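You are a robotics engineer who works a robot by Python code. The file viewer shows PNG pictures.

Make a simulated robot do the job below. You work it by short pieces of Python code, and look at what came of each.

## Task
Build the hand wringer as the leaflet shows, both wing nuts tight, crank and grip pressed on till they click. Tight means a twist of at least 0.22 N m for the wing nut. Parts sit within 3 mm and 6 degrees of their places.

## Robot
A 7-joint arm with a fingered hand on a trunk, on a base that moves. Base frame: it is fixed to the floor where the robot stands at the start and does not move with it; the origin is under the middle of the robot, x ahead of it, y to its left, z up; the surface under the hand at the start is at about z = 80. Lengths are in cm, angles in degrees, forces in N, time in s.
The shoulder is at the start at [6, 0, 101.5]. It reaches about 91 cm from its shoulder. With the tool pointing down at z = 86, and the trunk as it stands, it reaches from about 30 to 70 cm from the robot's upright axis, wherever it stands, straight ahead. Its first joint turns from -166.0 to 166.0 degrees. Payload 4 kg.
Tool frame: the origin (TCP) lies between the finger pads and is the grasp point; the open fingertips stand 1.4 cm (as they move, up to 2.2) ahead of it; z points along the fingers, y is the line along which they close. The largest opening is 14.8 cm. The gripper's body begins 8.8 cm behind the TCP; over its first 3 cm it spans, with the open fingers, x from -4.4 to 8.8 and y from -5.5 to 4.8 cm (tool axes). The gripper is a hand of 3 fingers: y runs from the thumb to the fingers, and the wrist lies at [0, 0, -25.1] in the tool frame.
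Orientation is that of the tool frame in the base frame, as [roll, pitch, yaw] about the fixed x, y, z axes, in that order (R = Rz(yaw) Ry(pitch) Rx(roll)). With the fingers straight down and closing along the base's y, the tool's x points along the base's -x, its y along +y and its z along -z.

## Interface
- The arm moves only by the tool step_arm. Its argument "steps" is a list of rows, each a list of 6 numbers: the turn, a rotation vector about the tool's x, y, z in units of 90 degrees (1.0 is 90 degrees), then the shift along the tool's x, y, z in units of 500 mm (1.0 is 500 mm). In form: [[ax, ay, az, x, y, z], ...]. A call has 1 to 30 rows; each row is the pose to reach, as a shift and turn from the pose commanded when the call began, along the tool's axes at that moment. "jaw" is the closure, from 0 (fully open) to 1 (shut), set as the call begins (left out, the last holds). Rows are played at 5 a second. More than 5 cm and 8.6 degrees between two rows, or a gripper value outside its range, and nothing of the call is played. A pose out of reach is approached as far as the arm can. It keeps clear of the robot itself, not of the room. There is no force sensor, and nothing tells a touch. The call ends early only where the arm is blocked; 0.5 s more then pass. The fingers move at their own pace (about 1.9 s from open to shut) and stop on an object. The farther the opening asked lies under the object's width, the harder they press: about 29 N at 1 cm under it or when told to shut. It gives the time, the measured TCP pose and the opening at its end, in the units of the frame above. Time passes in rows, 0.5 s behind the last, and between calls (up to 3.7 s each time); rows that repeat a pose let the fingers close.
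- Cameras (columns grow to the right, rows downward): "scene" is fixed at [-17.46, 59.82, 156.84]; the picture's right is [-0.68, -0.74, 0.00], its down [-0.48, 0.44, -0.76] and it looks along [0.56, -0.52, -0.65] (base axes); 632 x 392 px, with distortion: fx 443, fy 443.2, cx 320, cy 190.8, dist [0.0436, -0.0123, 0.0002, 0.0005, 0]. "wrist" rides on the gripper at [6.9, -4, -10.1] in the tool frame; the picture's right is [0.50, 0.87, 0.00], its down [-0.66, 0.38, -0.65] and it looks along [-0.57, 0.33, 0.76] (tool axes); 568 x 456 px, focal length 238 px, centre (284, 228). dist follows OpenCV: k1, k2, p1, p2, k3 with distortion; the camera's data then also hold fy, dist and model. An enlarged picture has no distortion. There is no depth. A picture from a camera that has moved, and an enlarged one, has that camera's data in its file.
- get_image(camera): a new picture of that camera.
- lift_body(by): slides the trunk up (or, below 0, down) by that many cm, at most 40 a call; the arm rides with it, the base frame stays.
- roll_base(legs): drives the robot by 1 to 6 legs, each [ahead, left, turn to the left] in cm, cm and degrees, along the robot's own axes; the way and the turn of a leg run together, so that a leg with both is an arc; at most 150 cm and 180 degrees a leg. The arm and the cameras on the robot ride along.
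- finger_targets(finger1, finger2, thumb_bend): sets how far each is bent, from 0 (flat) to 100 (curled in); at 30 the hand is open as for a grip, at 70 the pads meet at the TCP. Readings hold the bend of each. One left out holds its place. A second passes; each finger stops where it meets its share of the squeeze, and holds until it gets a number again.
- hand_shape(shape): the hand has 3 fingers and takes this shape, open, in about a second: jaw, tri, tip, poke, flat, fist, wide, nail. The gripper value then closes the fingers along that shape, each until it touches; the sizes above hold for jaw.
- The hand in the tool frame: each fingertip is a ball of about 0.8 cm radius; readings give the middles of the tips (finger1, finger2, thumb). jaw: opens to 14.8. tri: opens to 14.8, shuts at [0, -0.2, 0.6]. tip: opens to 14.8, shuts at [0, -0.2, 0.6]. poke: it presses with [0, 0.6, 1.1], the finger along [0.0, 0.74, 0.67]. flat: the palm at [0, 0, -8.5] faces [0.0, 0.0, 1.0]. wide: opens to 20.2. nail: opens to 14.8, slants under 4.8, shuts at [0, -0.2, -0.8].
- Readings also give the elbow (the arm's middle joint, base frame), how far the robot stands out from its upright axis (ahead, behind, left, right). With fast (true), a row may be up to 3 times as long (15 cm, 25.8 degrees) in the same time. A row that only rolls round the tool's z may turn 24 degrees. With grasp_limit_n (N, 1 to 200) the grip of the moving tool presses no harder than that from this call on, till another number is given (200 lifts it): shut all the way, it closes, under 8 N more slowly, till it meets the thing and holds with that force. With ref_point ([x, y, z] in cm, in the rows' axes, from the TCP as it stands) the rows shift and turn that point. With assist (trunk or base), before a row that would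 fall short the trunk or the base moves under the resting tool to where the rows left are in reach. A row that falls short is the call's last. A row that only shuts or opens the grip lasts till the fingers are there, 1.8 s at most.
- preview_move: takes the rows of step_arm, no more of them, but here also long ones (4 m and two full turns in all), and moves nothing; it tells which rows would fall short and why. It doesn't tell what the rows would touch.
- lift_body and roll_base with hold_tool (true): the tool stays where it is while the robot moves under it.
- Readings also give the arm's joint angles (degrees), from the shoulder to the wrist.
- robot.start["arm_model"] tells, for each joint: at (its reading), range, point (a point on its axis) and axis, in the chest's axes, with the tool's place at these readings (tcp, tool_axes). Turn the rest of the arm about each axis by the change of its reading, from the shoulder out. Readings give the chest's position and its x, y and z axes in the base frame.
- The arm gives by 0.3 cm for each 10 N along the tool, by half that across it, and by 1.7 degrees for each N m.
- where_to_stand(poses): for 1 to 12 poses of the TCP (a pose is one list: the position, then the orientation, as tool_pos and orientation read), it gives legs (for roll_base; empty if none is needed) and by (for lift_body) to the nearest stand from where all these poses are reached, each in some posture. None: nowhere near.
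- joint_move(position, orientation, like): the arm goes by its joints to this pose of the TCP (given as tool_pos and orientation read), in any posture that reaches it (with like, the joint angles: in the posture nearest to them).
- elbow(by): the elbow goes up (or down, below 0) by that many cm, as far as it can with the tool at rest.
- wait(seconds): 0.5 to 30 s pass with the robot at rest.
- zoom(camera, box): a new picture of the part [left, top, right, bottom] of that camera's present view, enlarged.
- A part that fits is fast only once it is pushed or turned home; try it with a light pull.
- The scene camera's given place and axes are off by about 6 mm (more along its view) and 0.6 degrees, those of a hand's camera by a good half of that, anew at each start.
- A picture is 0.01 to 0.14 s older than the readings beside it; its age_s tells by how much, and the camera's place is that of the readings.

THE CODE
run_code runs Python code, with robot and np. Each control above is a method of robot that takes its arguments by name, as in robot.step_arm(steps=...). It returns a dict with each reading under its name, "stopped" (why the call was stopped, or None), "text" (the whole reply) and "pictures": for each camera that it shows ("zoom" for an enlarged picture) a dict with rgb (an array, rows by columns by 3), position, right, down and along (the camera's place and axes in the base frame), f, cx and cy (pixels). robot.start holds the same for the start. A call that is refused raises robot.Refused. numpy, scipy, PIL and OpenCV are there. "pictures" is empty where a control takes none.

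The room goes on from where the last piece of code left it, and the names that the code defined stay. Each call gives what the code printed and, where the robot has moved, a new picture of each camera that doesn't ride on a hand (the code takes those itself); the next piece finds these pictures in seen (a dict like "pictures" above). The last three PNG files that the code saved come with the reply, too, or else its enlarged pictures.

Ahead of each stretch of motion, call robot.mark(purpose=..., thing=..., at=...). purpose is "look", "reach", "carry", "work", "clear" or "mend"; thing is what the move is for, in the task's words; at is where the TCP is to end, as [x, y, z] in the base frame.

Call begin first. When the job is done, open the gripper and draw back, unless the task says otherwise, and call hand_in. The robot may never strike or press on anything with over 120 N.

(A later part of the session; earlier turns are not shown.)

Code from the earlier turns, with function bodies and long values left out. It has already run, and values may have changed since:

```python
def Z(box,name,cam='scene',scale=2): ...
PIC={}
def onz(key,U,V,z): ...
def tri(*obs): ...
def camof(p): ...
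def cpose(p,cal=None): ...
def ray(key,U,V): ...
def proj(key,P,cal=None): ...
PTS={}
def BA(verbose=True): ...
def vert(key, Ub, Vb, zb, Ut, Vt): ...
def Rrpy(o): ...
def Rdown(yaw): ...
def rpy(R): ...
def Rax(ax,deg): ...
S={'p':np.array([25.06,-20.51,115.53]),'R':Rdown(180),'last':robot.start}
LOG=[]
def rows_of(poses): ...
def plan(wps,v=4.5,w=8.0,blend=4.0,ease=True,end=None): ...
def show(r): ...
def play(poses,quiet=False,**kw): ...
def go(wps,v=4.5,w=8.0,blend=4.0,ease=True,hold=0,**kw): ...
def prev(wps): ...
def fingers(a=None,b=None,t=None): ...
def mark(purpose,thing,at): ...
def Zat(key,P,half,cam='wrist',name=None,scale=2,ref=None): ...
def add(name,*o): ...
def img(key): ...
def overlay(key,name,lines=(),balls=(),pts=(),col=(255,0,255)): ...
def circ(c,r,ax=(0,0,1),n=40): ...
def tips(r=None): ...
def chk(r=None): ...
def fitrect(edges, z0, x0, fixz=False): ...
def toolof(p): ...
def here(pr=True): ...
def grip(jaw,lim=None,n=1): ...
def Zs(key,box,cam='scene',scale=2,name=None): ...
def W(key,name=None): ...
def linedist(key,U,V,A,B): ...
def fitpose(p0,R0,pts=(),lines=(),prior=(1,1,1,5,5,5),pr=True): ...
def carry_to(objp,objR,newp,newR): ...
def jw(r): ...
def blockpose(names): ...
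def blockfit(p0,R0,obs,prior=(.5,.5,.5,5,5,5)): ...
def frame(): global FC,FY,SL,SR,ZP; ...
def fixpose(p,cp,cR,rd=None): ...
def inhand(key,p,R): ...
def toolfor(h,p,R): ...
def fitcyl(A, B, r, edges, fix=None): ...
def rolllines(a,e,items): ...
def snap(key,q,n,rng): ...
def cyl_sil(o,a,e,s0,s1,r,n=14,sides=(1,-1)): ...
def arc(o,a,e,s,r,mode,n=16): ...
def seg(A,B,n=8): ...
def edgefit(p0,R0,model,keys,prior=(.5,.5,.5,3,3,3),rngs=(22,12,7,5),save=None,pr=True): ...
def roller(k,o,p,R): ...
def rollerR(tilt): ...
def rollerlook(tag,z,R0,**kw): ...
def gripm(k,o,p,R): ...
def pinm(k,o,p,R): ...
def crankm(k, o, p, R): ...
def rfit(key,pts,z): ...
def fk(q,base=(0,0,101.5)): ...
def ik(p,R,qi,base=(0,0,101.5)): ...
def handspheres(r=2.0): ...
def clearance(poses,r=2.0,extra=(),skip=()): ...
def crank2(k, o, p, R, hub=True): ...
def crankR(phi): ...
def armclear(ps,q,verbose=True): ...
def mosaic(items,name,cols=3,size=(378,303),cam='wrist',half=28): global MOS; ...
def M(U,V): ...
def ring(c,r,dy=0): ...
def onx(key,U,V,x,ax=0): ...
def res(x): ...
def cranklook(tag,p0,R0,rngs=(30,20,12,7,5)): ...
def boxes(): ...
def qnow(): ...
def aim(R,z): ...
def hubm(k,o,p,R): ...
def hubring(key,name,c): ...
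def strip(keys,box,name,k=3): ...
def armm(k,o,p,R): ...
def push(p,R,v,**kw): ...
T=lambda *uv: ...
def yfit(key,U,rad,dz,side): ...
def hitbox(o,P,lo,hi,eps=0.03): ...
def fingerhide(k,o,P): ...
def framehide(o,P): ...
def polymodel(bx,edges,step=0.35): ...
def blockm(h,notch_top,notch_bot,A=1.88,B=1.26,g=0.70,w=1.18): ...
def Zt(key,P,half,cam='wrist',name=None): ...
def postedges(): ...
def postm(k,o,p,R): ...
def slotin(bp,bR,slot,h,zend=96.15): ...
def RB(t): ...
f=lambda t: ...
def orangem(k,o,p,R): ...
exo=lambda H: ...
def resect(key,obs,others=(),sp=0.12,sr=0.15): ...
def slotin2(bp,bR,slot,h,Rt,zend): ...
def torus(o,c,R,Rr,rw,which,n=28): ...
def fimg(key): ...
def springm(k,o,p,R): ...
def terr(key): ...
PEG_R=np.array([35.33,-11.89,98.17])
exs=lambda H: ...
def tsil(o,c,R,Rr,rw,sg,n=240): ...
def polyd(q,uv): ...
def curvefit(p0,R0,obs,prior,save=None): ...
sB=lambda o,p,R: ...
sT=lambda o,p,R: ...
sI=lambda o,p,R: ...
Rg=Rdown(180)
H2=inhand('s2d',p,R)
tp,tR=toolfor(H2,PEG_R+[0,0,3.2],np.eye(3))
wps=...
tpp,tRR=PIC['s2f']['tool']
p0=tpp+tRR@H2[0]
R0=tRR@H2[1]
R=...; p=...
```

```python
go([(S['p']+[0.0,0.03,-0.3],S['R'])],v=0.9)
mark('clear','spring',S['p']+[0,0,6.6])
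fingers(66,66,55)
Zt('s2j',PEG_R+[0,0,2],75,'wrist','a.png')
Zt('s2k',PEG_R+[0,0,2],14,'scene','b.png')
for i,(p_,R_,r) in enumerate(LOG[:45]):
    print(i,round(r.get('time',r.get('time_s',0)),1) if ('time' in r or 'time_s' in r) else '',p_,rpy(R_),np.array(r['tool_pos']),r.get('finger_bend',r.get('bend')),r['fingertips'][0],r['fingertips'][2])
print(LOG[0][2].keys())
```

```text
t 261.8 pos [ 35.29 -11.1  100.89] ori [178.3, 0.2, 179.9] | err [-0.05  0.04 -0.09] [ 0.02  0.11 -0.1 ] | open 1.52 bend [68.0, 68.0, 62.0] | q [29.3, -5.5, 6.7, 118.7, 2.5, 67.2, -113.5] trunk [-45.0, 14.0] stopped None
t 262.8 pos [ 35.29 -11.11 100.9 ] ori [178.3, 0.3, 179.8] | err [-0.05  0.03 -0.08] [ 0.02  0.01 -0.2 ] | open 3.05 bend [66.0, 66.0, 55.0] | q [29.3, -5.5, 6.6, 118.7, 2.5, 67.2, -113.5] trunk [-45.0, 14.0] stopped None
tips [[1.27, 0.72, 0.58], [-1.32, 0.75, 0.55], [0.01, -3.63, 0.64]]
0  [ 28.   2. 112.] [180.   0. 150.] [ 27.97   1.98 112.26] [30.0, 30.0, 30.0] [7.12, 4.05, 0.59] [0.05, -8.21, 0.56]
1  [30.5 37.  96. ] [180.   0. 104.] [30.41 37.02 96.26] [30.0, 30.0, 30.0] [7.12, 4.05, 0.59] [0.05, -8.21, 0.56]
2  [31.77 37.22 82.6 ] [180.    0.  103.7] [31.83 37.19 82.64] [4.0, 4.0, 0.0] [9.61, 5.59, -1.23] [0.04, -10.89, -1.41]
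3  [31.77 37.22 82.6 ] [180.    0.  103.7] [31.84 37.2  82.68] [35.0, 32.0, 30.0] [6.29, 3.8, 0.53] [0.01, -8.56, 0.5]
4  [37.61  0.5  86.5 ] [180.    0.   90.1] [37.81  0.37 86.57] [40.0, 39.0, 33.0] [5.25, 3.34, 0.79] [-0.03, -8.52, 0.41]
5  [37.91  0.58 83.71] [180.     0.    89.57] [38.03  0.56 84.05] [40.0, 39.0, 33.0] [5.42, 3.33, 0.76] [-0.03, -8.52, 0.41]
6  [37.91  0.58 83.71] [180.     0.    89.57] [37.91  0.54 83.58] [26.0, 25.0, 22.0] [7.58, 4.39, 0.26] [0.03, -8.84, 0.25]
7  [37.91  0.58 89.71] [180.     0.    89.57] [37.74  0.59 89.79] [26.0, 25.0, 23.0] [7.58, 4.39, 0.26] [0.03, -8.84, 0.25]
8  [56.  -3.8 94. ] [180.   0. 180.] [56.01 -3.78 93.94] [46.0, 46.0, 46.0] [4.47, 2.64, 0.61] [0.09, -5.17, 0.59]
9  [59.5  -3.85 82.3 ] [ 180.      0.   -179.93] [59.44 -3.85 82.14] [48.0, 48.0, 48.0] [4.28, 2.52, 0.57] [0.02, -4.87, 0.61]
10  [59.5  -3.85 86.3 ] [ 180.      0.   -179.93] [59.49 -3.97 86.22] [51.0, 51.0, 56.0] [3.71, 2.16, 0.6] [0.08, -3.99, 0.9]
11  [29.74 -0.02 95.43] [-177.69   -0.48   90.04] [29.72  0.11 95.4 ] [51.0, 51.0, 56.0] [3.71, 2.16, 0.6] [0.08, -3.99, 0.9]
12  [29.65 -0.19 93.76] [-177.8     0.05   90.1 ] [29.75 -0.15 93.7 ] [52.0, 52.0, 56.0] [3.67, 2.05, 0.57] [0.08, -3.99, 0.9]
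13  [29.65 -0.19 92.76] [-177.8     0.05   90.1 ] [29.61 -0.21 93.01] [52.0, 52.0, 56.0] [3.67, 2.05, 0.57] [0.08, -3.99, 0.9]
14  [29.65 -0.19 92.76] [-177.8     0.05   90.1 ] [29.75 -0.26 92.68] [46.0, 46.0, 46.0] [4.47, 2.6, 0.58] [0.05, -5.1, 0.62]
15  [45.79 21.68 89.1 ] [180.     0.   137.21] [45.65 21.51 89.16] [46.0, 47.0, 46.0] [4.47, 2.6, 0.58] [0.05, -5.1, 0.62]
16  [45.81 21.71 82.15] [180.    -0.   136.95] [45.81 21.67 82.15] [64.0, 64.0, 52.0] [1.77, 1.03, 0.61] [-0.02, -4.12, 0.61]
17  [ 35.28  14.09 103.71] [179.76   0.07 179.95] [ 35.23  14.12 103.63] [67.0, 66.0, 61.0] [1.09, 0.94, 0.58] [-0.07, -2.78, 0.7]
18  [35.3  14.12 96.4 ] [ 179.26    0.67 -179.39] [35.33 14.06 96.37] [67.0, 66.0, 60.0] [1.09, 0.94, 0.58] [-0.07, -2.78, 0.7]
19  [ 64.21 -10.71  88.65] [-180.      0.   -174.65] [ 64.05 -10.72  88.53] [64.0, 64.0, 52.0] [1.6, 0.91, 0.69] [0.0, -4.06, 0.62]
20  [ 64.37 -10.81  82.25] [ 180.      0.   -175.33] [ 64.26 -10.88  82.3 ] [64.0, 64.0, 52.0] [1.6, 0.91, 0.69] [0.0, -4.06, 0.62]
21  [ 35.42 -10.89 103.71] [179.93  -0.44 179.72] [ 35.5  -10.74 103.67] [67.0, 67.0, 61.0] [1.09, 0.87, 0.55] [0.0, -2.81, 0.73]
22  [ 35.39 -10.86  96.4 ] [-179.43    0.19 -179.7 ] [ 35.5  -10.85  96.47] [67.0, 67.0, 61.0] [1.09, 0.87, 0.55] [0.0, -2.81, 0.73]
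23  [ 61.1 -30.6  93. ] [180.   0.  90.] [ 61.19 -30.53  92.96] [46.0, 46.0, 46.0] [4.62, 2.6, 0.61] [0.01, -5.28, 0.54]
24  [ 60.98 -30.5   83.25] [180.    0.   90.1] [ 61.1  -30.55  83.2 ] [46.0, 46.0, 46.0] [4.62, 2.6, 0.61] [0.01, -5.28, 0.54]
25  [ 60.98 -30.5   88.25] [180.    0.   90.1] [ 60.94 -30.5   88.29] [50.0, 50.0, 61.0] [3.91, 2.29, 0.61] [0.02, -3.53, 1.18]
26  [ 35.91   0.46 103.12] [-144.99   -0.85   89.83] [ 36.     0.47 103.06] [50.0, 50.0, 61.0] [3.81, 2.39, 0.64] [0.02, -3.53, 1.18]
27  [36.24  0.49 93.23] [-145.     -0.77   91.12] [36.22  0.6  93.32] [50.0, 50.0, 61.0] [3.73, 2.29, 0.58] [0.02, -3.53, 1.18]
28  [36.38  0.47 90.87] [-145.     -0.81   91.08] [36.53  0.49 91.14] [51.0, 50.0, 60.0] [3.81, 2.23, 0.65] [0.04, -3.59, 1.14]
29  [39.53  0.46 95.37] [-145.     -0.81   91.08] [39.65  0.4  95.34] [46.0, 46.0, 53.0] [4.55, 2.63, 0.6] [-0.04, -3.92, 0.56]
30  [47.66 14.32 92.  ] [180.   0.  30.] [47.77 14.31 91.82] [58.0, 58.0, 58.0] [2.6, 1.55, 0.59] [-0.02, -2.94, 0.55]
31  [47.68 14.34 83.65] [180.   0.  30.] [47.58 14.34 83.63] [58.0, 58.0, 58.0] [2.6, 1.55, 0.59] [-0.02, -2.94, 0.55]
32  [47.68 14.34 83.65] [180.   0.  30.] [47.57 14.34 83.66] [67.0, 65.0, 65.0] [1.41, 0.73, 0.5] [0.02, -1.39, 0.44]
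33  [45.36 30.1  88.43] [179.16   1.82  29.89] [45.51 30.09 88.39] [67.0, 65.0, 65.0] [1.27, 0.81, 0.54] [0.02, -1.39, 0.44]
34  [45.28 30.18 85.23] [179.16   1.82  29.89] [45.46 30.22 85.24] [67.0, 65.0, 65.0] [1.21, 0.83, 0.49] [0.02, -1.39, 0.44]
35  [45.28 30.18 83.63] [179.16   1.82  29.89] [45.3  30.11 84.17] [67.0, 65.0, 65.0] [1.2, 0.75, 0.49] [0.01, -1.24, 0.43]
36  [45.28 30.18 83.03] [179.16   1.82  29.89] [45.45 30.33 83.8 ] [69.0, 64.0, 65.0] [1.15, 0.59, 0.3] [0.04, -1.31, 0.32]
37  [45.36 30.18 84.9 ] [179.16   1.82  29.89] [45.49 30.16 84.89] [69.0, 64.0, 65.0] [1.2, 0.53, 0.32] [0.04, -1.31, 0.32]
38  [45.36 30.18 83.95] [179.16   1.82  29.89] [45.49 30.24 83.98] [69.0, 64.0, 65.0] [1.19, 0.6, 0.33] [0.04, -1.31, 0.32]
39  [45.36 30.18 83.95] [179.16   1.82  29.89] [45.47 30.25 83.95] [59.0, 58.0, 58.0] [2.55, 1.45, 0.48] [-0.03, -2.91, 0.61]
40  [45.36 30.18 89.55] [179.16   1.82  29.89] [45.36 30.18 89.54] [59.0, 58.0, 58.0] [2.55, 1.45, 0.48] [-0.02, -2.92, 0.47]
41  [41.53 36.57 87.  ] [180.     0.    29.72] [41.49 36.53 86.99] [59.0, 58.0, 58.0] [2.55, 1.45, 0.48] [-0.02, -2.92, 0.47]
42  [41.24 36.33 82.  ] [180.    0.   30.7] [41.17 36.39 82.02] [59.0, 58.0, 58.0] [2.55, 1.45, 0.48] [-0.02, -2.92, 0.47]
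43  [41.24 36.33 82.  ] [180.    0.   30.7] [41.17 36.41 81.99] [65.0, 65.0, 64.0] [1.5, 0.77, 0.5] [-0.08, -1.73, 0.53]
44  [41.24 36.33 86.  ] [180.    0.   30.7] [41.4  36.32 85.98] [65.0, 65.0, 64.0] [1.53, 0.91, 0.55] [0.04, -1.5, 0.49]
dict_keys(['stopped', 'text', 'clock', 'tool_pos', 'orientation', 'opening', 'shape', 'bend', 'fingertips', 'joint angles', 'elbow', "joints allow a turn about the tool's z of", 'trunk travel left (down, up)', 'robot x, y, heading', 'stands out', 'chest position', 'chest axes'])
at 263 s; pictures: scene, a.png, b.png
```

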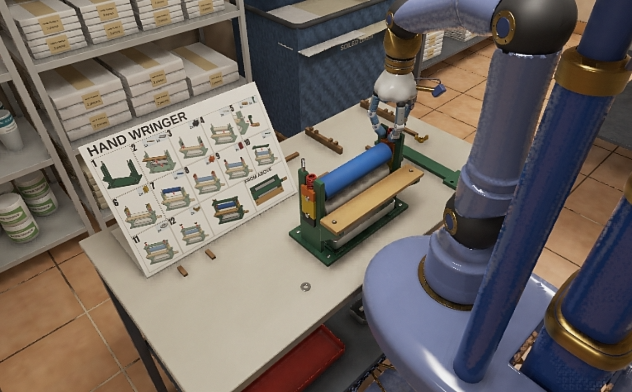

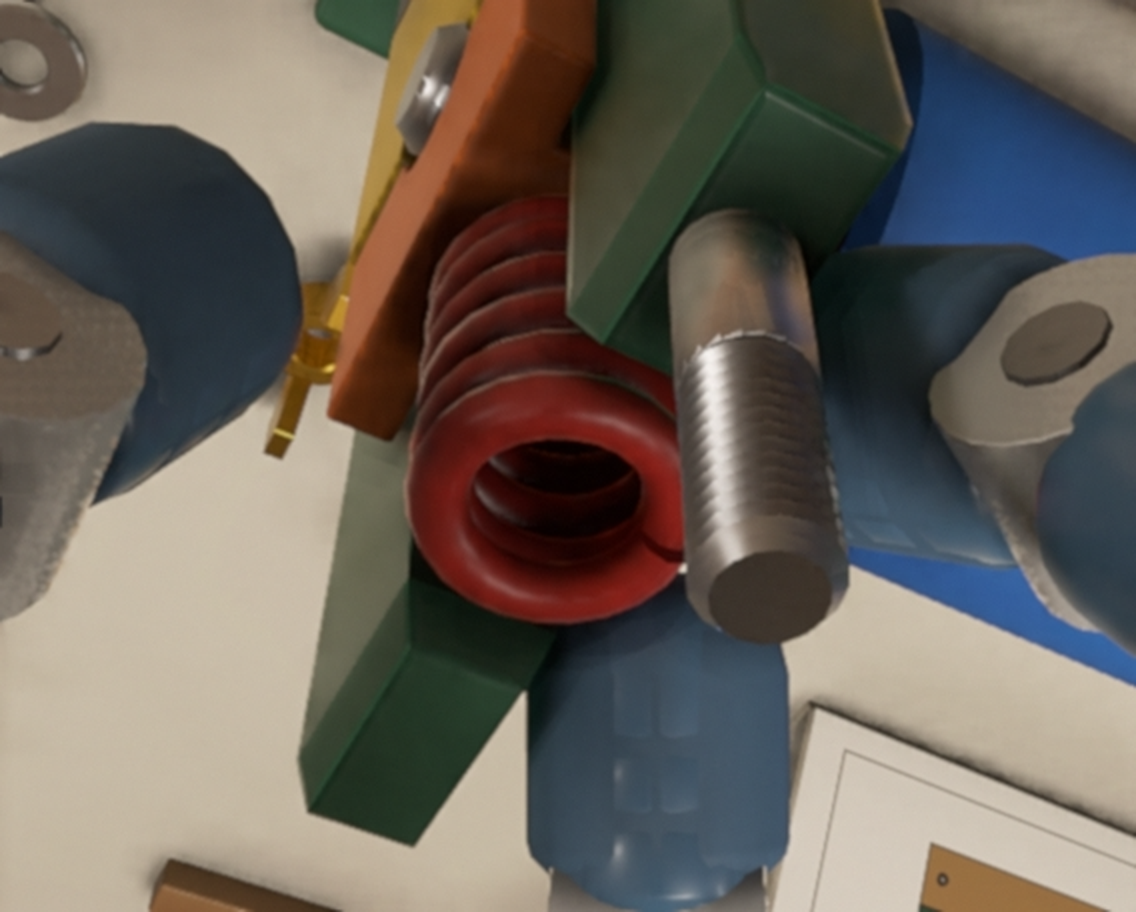

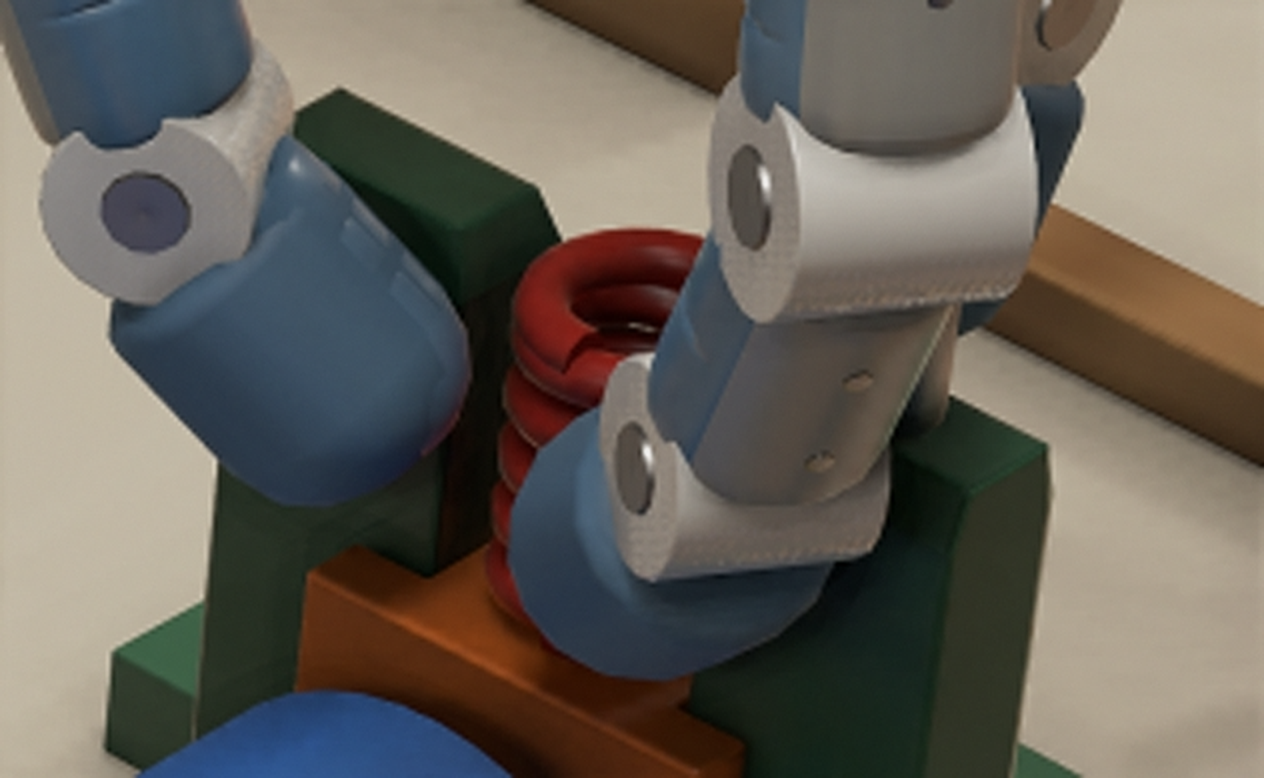

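```python
Zs('lf1',[215,130,295,215],'scene',name='a.png')
Zs('lf2',[125,205,225,275],'scene',name='b.png')
Zs('bar0',[385,120,475,200],'scene',name='c.png')
```

```text
at 263 s; pictures: a.png, b.png, c.png
```

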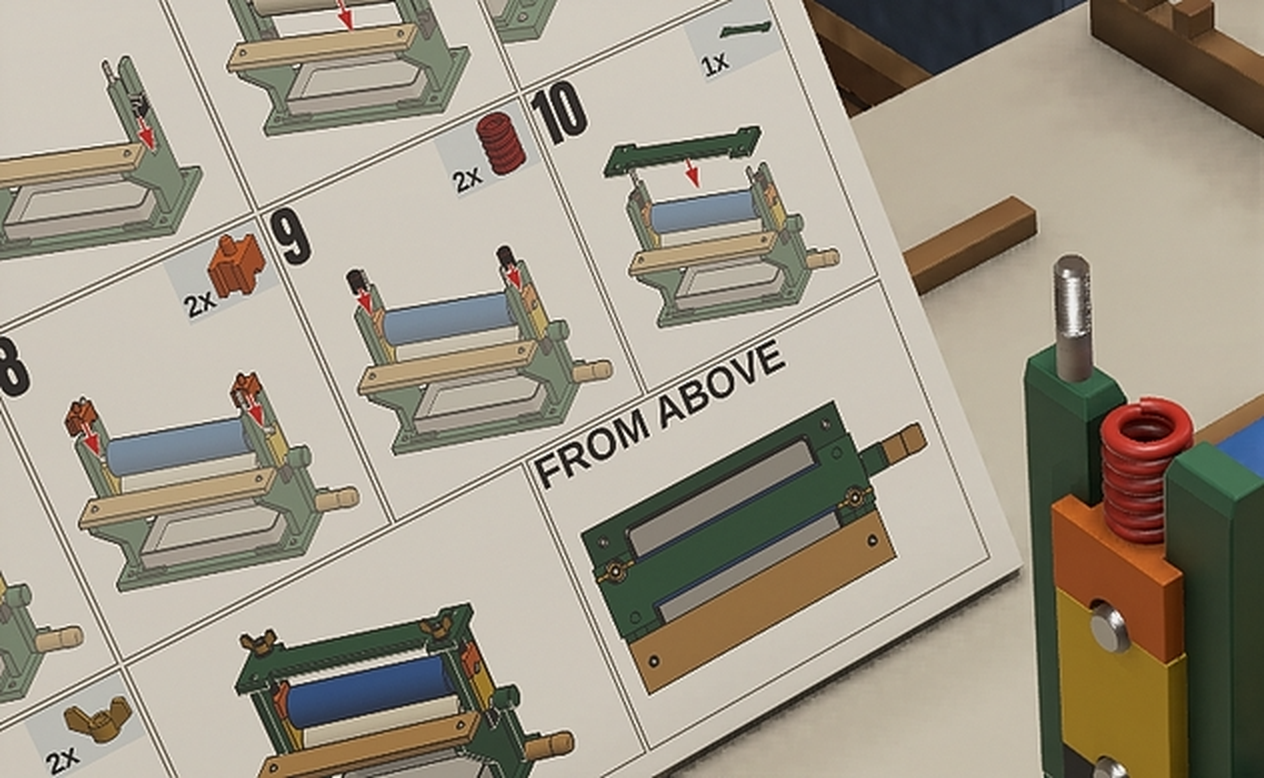

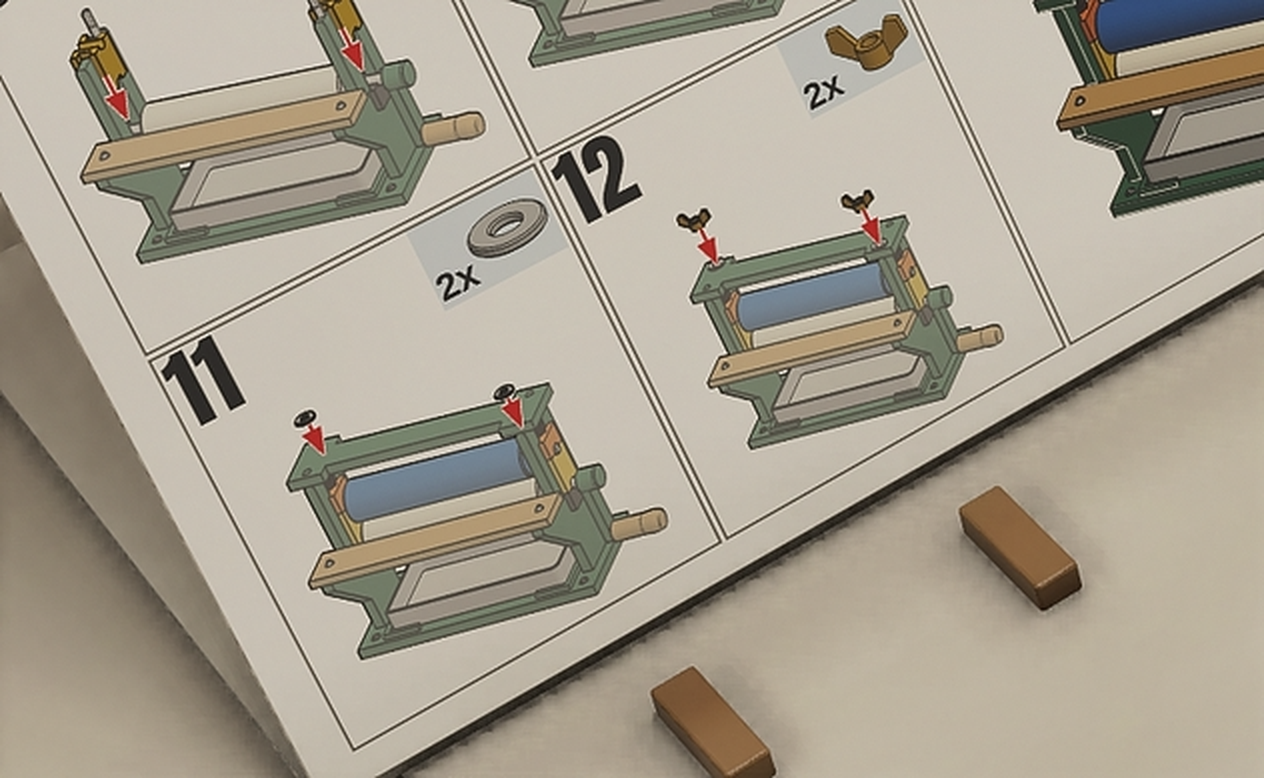

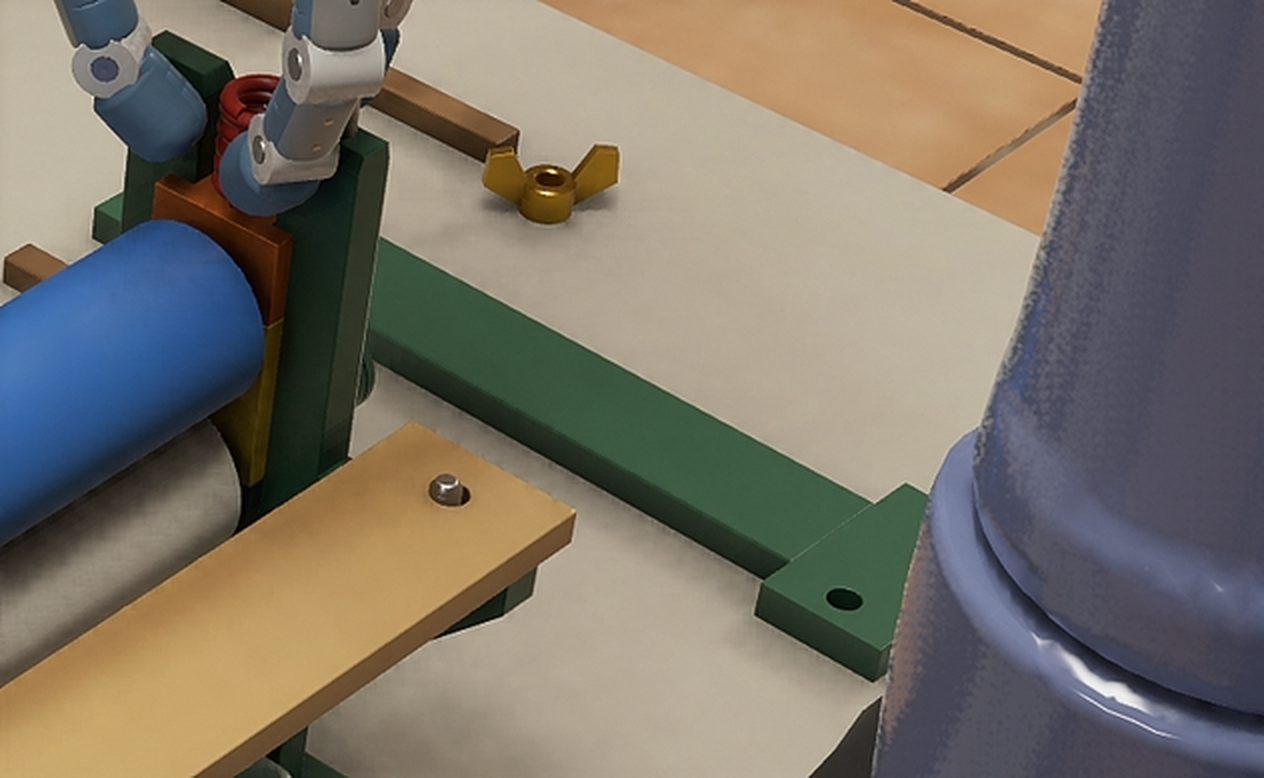

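```python
for uv in [(372,330),(787,562),(382,237),(870,501),(906,483),(763,581),(880,651),(844,598)]: print(uv,onz('bar0',*uv,81.25))
for uv in [(372,360),(762,577),(756,614),(873,681)]: print(uv,onz('bar0',*uv,80.03))
Rb=Rdown(178.8)
hov=np.array([38.95,-31.69+0.9,87.5])
wps=[(S['p']+[0,0,6.6],S['R'],3.5),(np.array([37.5,-22,106]),Rb),(np.array([38.95,-30,97]),Rb),(hov,Rb)]
ps=plan(wps,4.5,8,3.0)
clearance(ps[2:],4.5)
r=robot.preview_move(steps=rows_of(ps));print(r['text'][:100])
a=armclear(ps+[(hov-[0,0,6.2],Rb)],qnow(),False);print([round(x[2],1) for x in a])
for p_,R_ in ps: print(p_)
```

```text
(372, 330) [ 43.47 -29.68  81.25]
(787, 562) [ 28.56 -29.35  81.25]
(382, 237) [ 46.35 -33.74  81.25]
(870, 501) [ 28.57 -33.38  81.25]
(906, 483) [ 28.34 -34.83  81.25]
(763, 581) [ 28.52 -28.16  81.25]
(880, 651) [ 24.58 -27.94  81.25]
(844, 598) [ 26.56 -29.16  81.25]
(372, 360) [ 43.48 -29.92  80.03]
(762, 577) [ 29.39 -29.72  80.03]
(756, 614) [ 28.54 -28.22  80.03]
(873, 681) [ 24.66 -28.13  80.03]
{'studR': (1.6, 0)} 8
every row is in reach
fingertips at the last pose, as now bent (base frame): [[37.7, -30.0, 86.9], [
[np.float64(16.2), np.float64(16.2), np.float64(16.2), np.float64(16.2), np.float64(16.2), np.float64(16.2), np.float64(16.2), np.float64(16.2), np.float64(15.3), np.float64(14.4), np.float64(11.6)]
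[ 35.34 -11.14 102.85]
[ 35.4  -11.45 106.21]
[ 36.14 -15.18 106.99]
[ 36.99 -19.43 106.37]
[ 37.73 -23.26 104.5 ]
[ 38.26 -26.19 101.29]
[ 38.76 -28.97  97.96]
[ 38.95 -30.26  93.83]
[ 38.95 -30.63  89.46]
[ 38.95 -30.79  87.5 ]
at 263 s; pictures: scene
```

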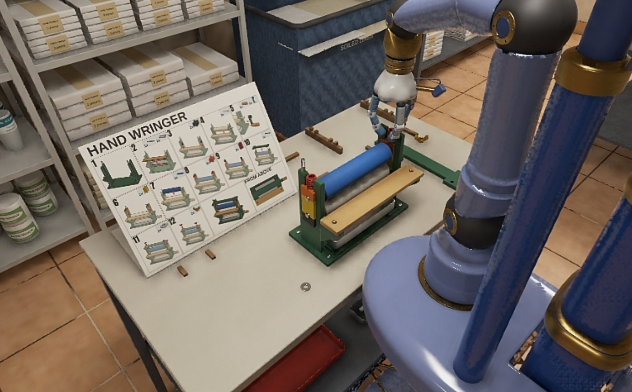

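```python
mark('reach','top bar',[38.95,-31.1,81.3])
hov=np.array([38.95,-31.69+0.5,86.5])
wps=[(S['p']+[0,0,6.8],S['R'],3.5),(np.array([37.5,-22,106.5]),Rb),(np.array([38.95,-30,97]),Rb),(hov,Rb)]
go(wps,4.5,8,3.0,jaw=jw(5.2),grasp_limit_n=18)
W('b1','a.png')
Zt('b1n',[27.5,-31.4,81.25],130,'wrist','b.png')
Zt('b1f',[46,-31.8,81.25],110,'wrist','c.png')
```

```text
t 265.3 pos [ 38.94 -31.16  86.36] ori [179.8, 0.0, 178.9] | err [-0.01  0.03 -0.14] [ 0.2 -0.   0.1] | open 8.76 bend [46.0, 47.0, 46.0] | q [42.9, 26.9, -0.6, 103.9, 0.4, 49.4, -132.6] trunk [-45.0, 14.0] stopped None
at 265 s; pictures: scene, a.png, b.png, c.png
```

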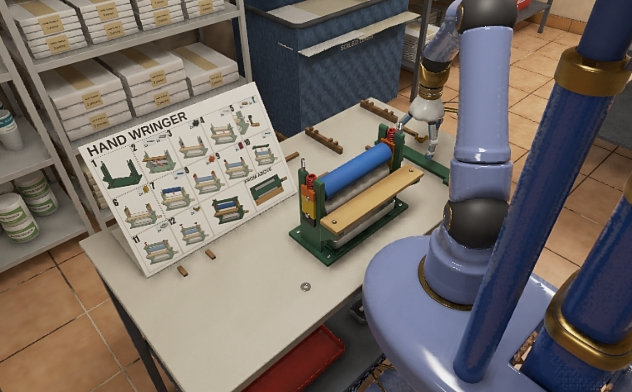

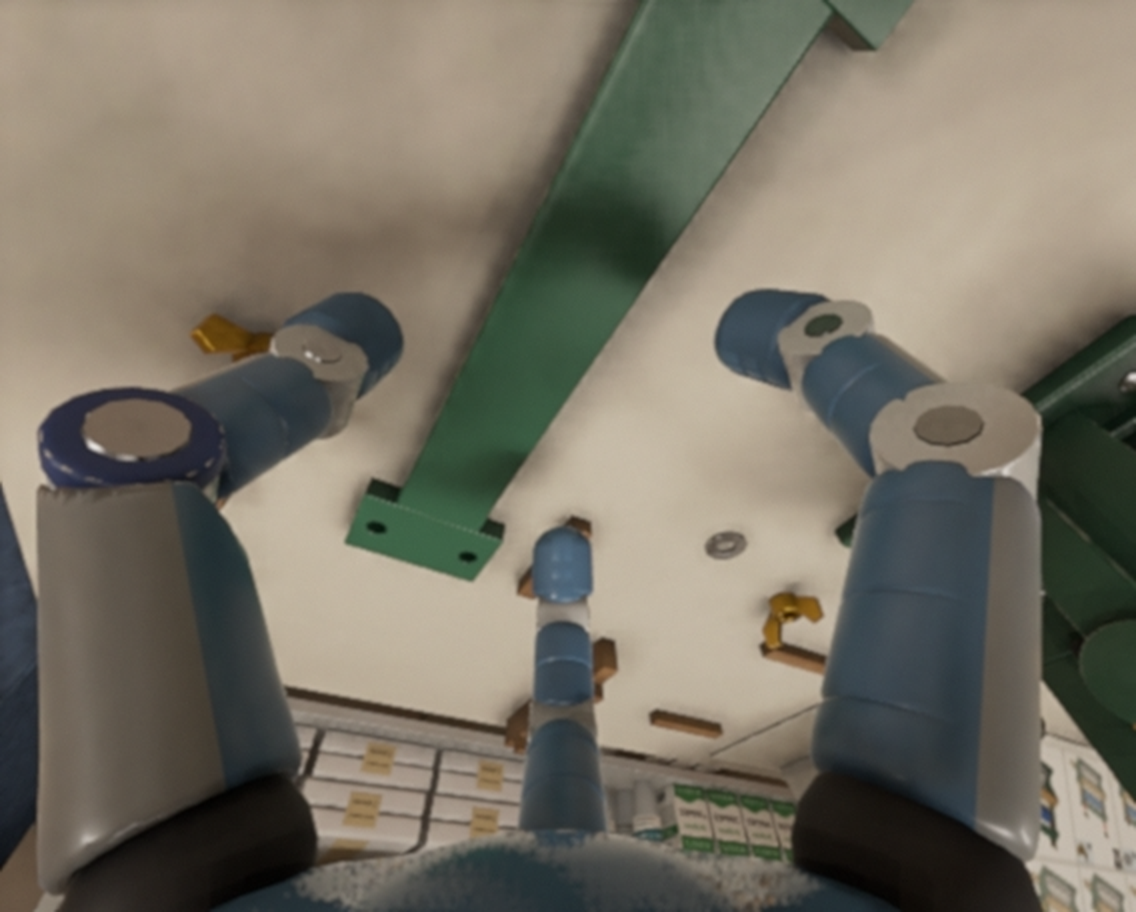

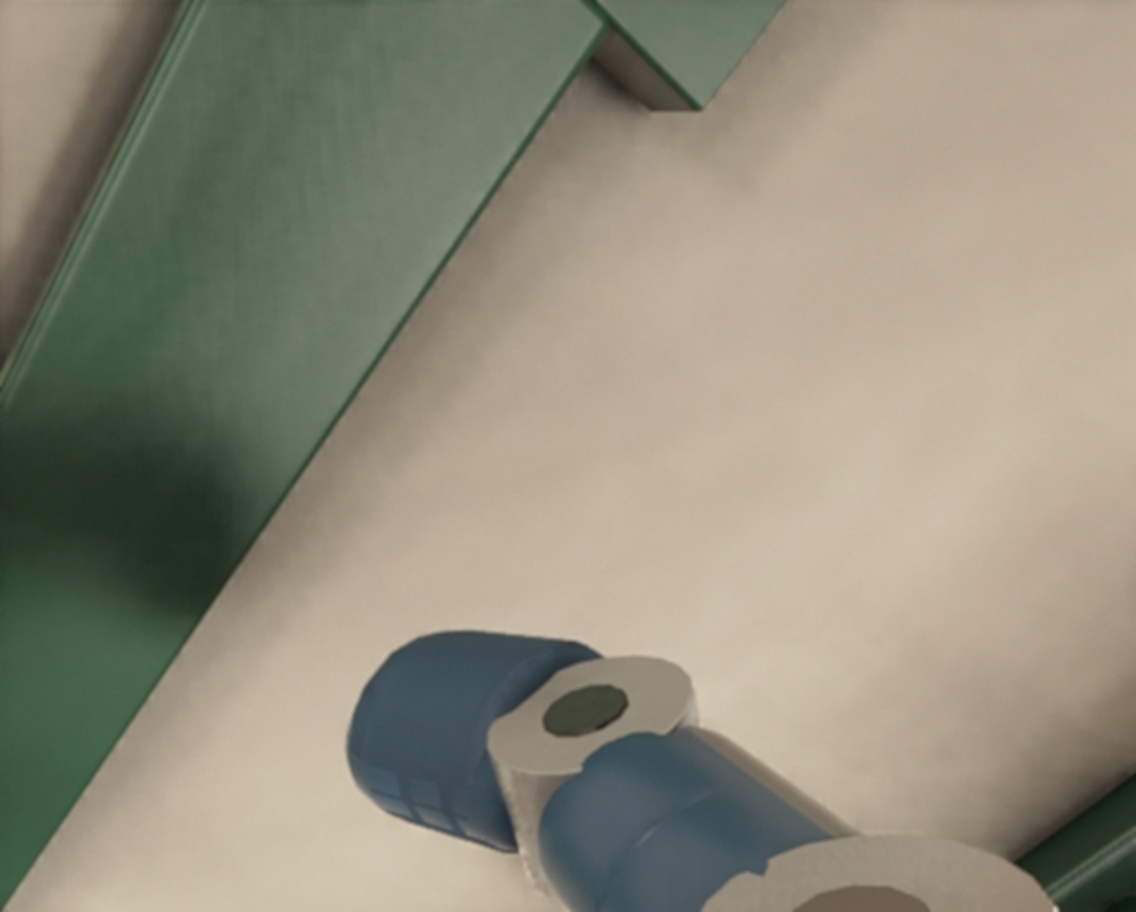

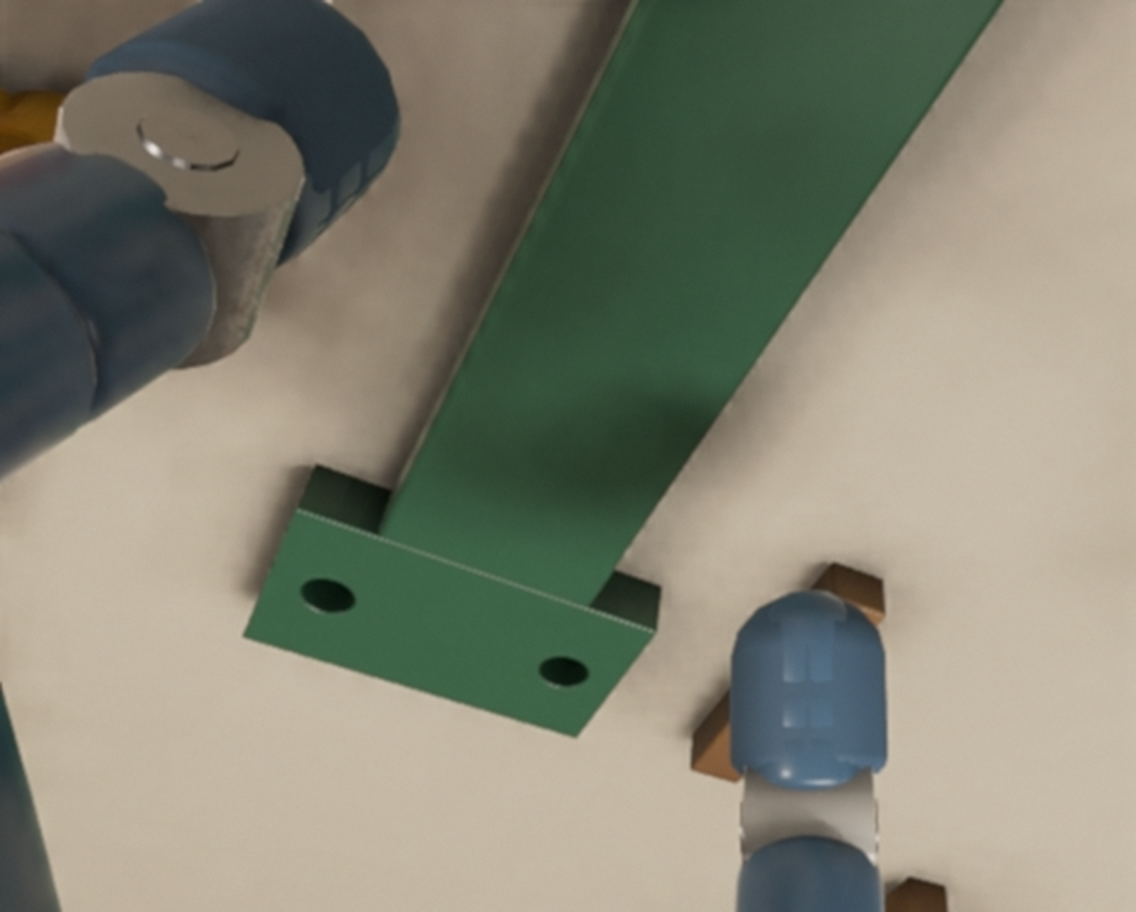

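```python
for uv in [(327,595),(563,671),(297,510),(243,636),(577,737),(656,632),(381,533),(591,604),(638,0),(1003,0)]: print(uv,onz('b1f',*uv,81.23))
for uv in [(317,465),(661,588),(391,490),(628,0)]: print('bot',uv,onz('b1f',*uv,80.03))
for uv in [(703,108),(612,25),(5,912),(203,0),(0,410)]: print(uv,onz('b1n',*uv,81.23))
for uv in [(651,111),(186,0)]: print('bot',uv,onz('b1n',*uv,80.03))
print(vert('b1f',317,465,80.03,297,510),vert('b1f',661,588,80.03,656,632),vert('b1n',651,111,80.03,703,108))
print(terr('b1f'))
```

```text
(327, 595) [ 51.45 -34.44  81.23]
(563, 671) [ 51.56 -29.82  81.23]
(297, 510) [ 49.48 -35.44  81.23]
(243, 636) [ 53.37 -35.54  81.23]
(577, 737) [ 53.52 -28.77  81.23]
(656, 632) [ 49.61 -28.7   81.23]
(381, 533) [ 49.37 -34.02  81.23]
(591, 604) [ 49.43 -30.08  81.23]
(638, 0) [ 38.41 -33.83  81.23]
(1003, 0) [ 36.25 -29.83  81.23]
bot (317, 465) [ 49.56 -35.44  80.03]
bot (661, 588) [ 49.73 -28.66  80.03]
bot (391, 490) [ 49.56 -34.1   80.03]
bot (628, 0) [ 38.99 -33.86  80.03]
(703, 108) [ 28.47 -28.22  81.23]
(612, 25) [ 28.49 -29.63  81.23]
(5, 912) [ 41.71 -29.88  81.23]
(203, 0) [ 30.4  -33.52  81.23]
(0, 410) [ 34.75 -33.62  81.23]
bot (651, 111) [ 28.5  -28.2   80.03]
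bot (186, 0) [ 30.36 -33.58  80.03]
(array([ 49.56, -35.44,  80.03]), array([ 49.56, -35.44,  81.16])) (array([ 49.73, -28.66,  80.03]), array([ 49.73, -28.65,  81.13])) (array([ 28.5 , -28.2 ,  80.03]), array([ 28.47, -28.22,  81.23]))
[-0.    0.03 -0.11]
at 265 s; pictures: none, as the robot has not moved
```

```python
G=np.array([39.0,-31.22,81.35]);Rb=Rdown(178.7)
go([(G+[0,0,1.2],Rb),(G,Rb,0.8)],v=2.5,blend=0.5)
fingers(52,52,62)
W('b2','a.png')
Zt('b2f',[46,-31.8,81.25],130,'wrist','b.png')
Zt('b2s',[39,-31.8,81.25],25,'scene','c.png')
```

```text
t 266.7 pos [ 38.96 -31.17  81.51] ori [179.8, -0.1, 178.9] | err [-0.04  0.05  0.16] [0.2 0.1 0.2] | open 8.7 bend [47.0, 47.0, 46.0] | q [43.2, 32.3, -0.3, 105.4, 0.2, 42.6, -132.6] trunk [-45.0, 14.0] stopped None
t 268.0 pos [ 39.08 -31.56  81.59] ori [-179.3, 0.1, 178.9] | err [ 0.08 -0.34  0.24] [-0.7  -0.09  0.2 ] | open 4.64 bend [53.0, 53.0, 61.0] | q [42.9, 31.9, -0.6, 105.8, -0.2, 41.7, -132.2] trunk [-45.0, 14.0] stopped None
tips [[3.29, 2.35, 0.56], [-3.33, 2.21, 0.65], [-0.03, -2.9, 0.81]]
at 268 s; pictures: scene, a.png, b.png, c.png
```

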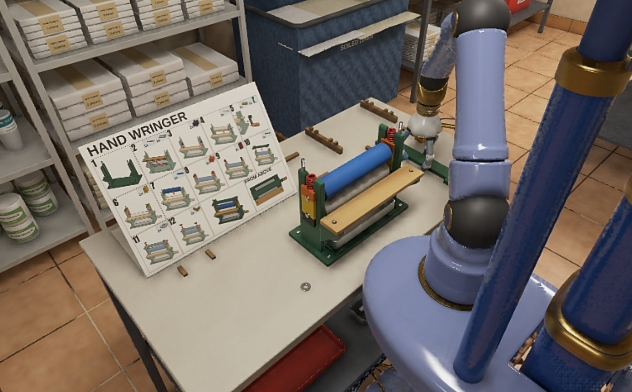

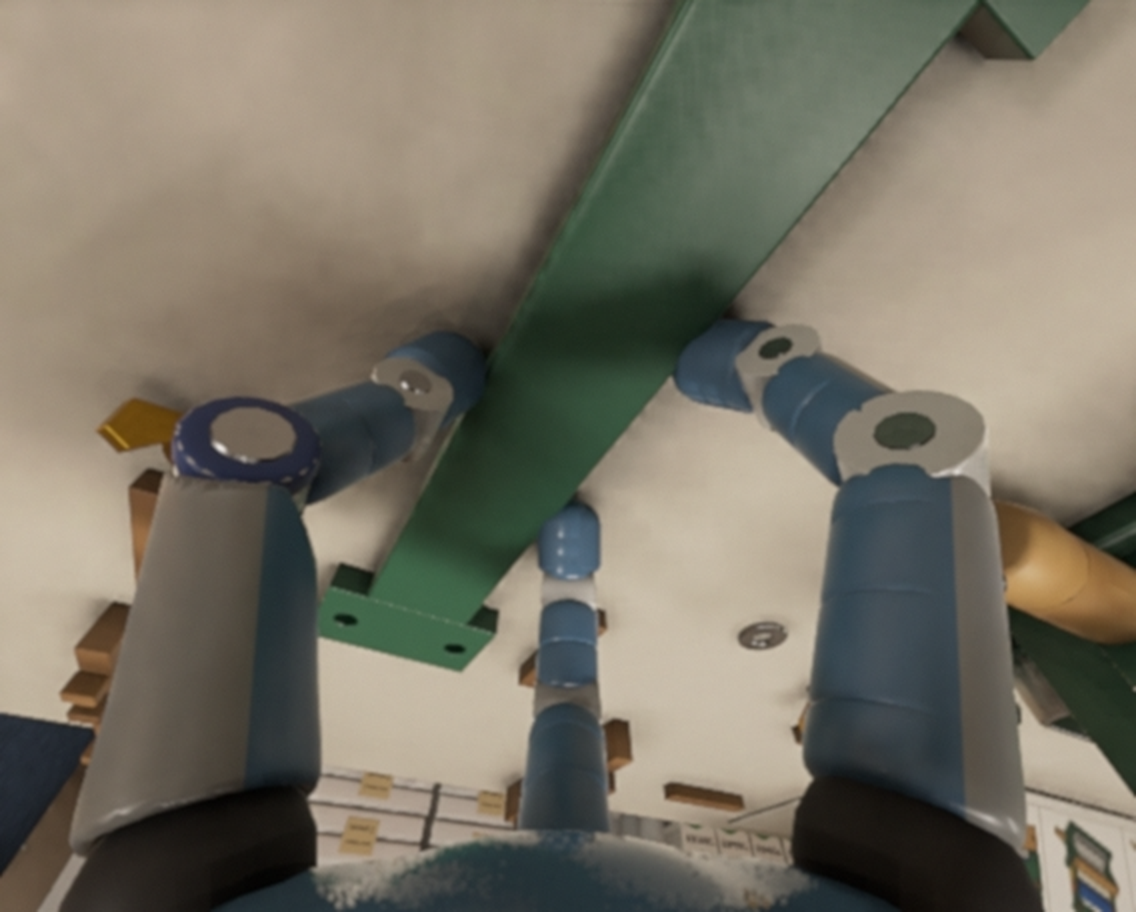

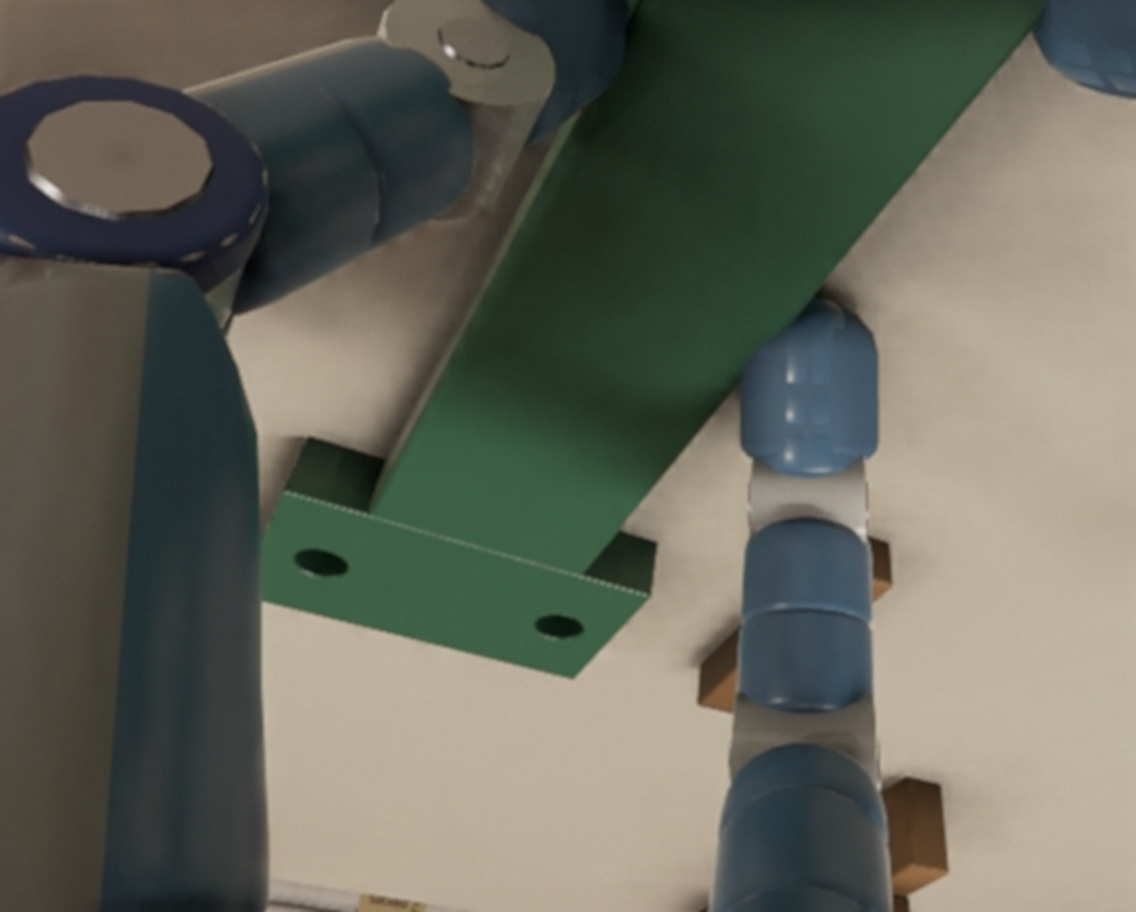

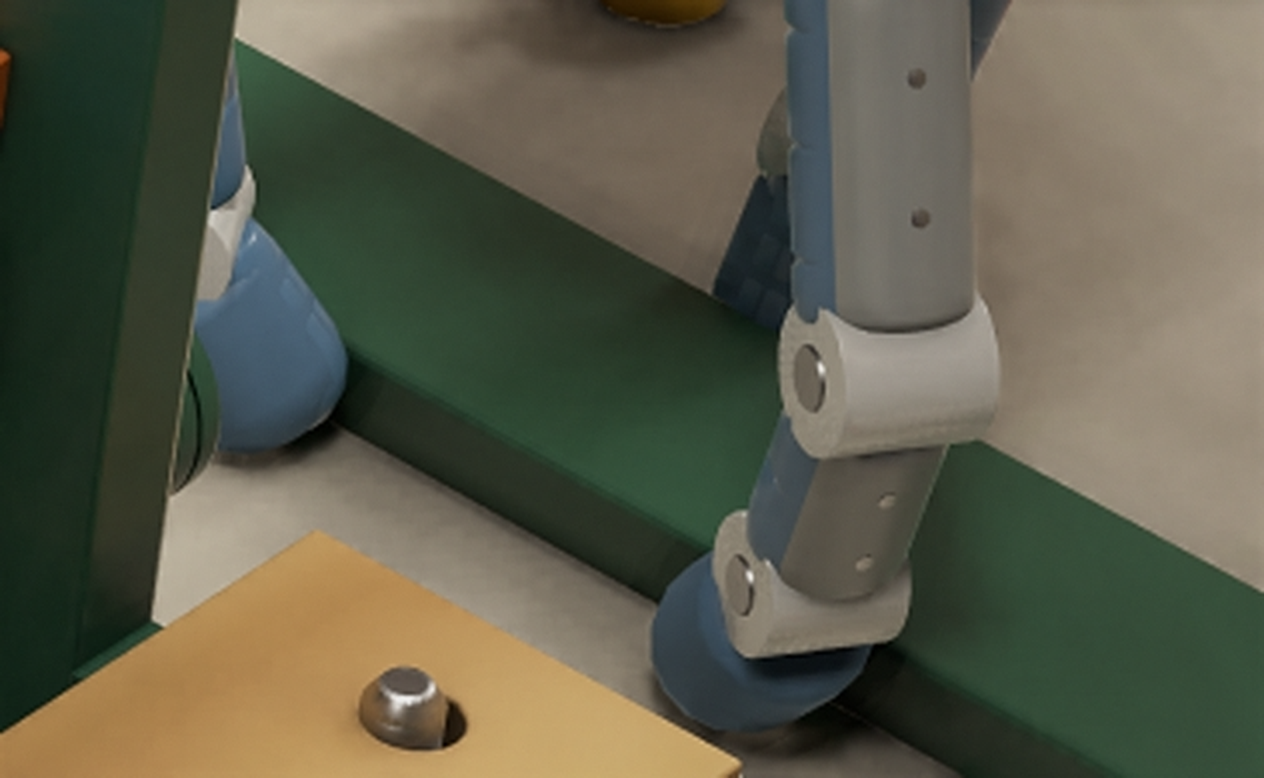

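```python
mark('carry','top bar',[35.9,0.62,102.4])
r=go([(S['p']+[0,-0.1,3.0],Rb)],v=1.2)
print(r['fingertips'],r['clock'])
W('b3','a.png')
Zt('b3f',[46,-31.8,84.2],130,'wrist','b.png')
Zt('b3s',[39,-31.8,84],45,'scene','c.png')
```

```text
t 269.2 pos [ 39.08 -31.4   84.31] ori [-180.0, 0.1, 179.0] | err [ 0.08 -0.08 -0.04] [-0.  -0.1  0.3] | open 4.65 bend [51.0, 51.0, 61.0] | q [43.5, 29.2, -0.1, 104.5, 0.1, 46.3, -132.6] trunk [-45.0, 14.0] stopped None
[[3.41, 2.73, 0.62], [-3.24, 2.71, 0.66], [0.06, -2.41, 0.66]] 269.2
at 269 s; pictures: scene, a.png, b.png, c.png
```

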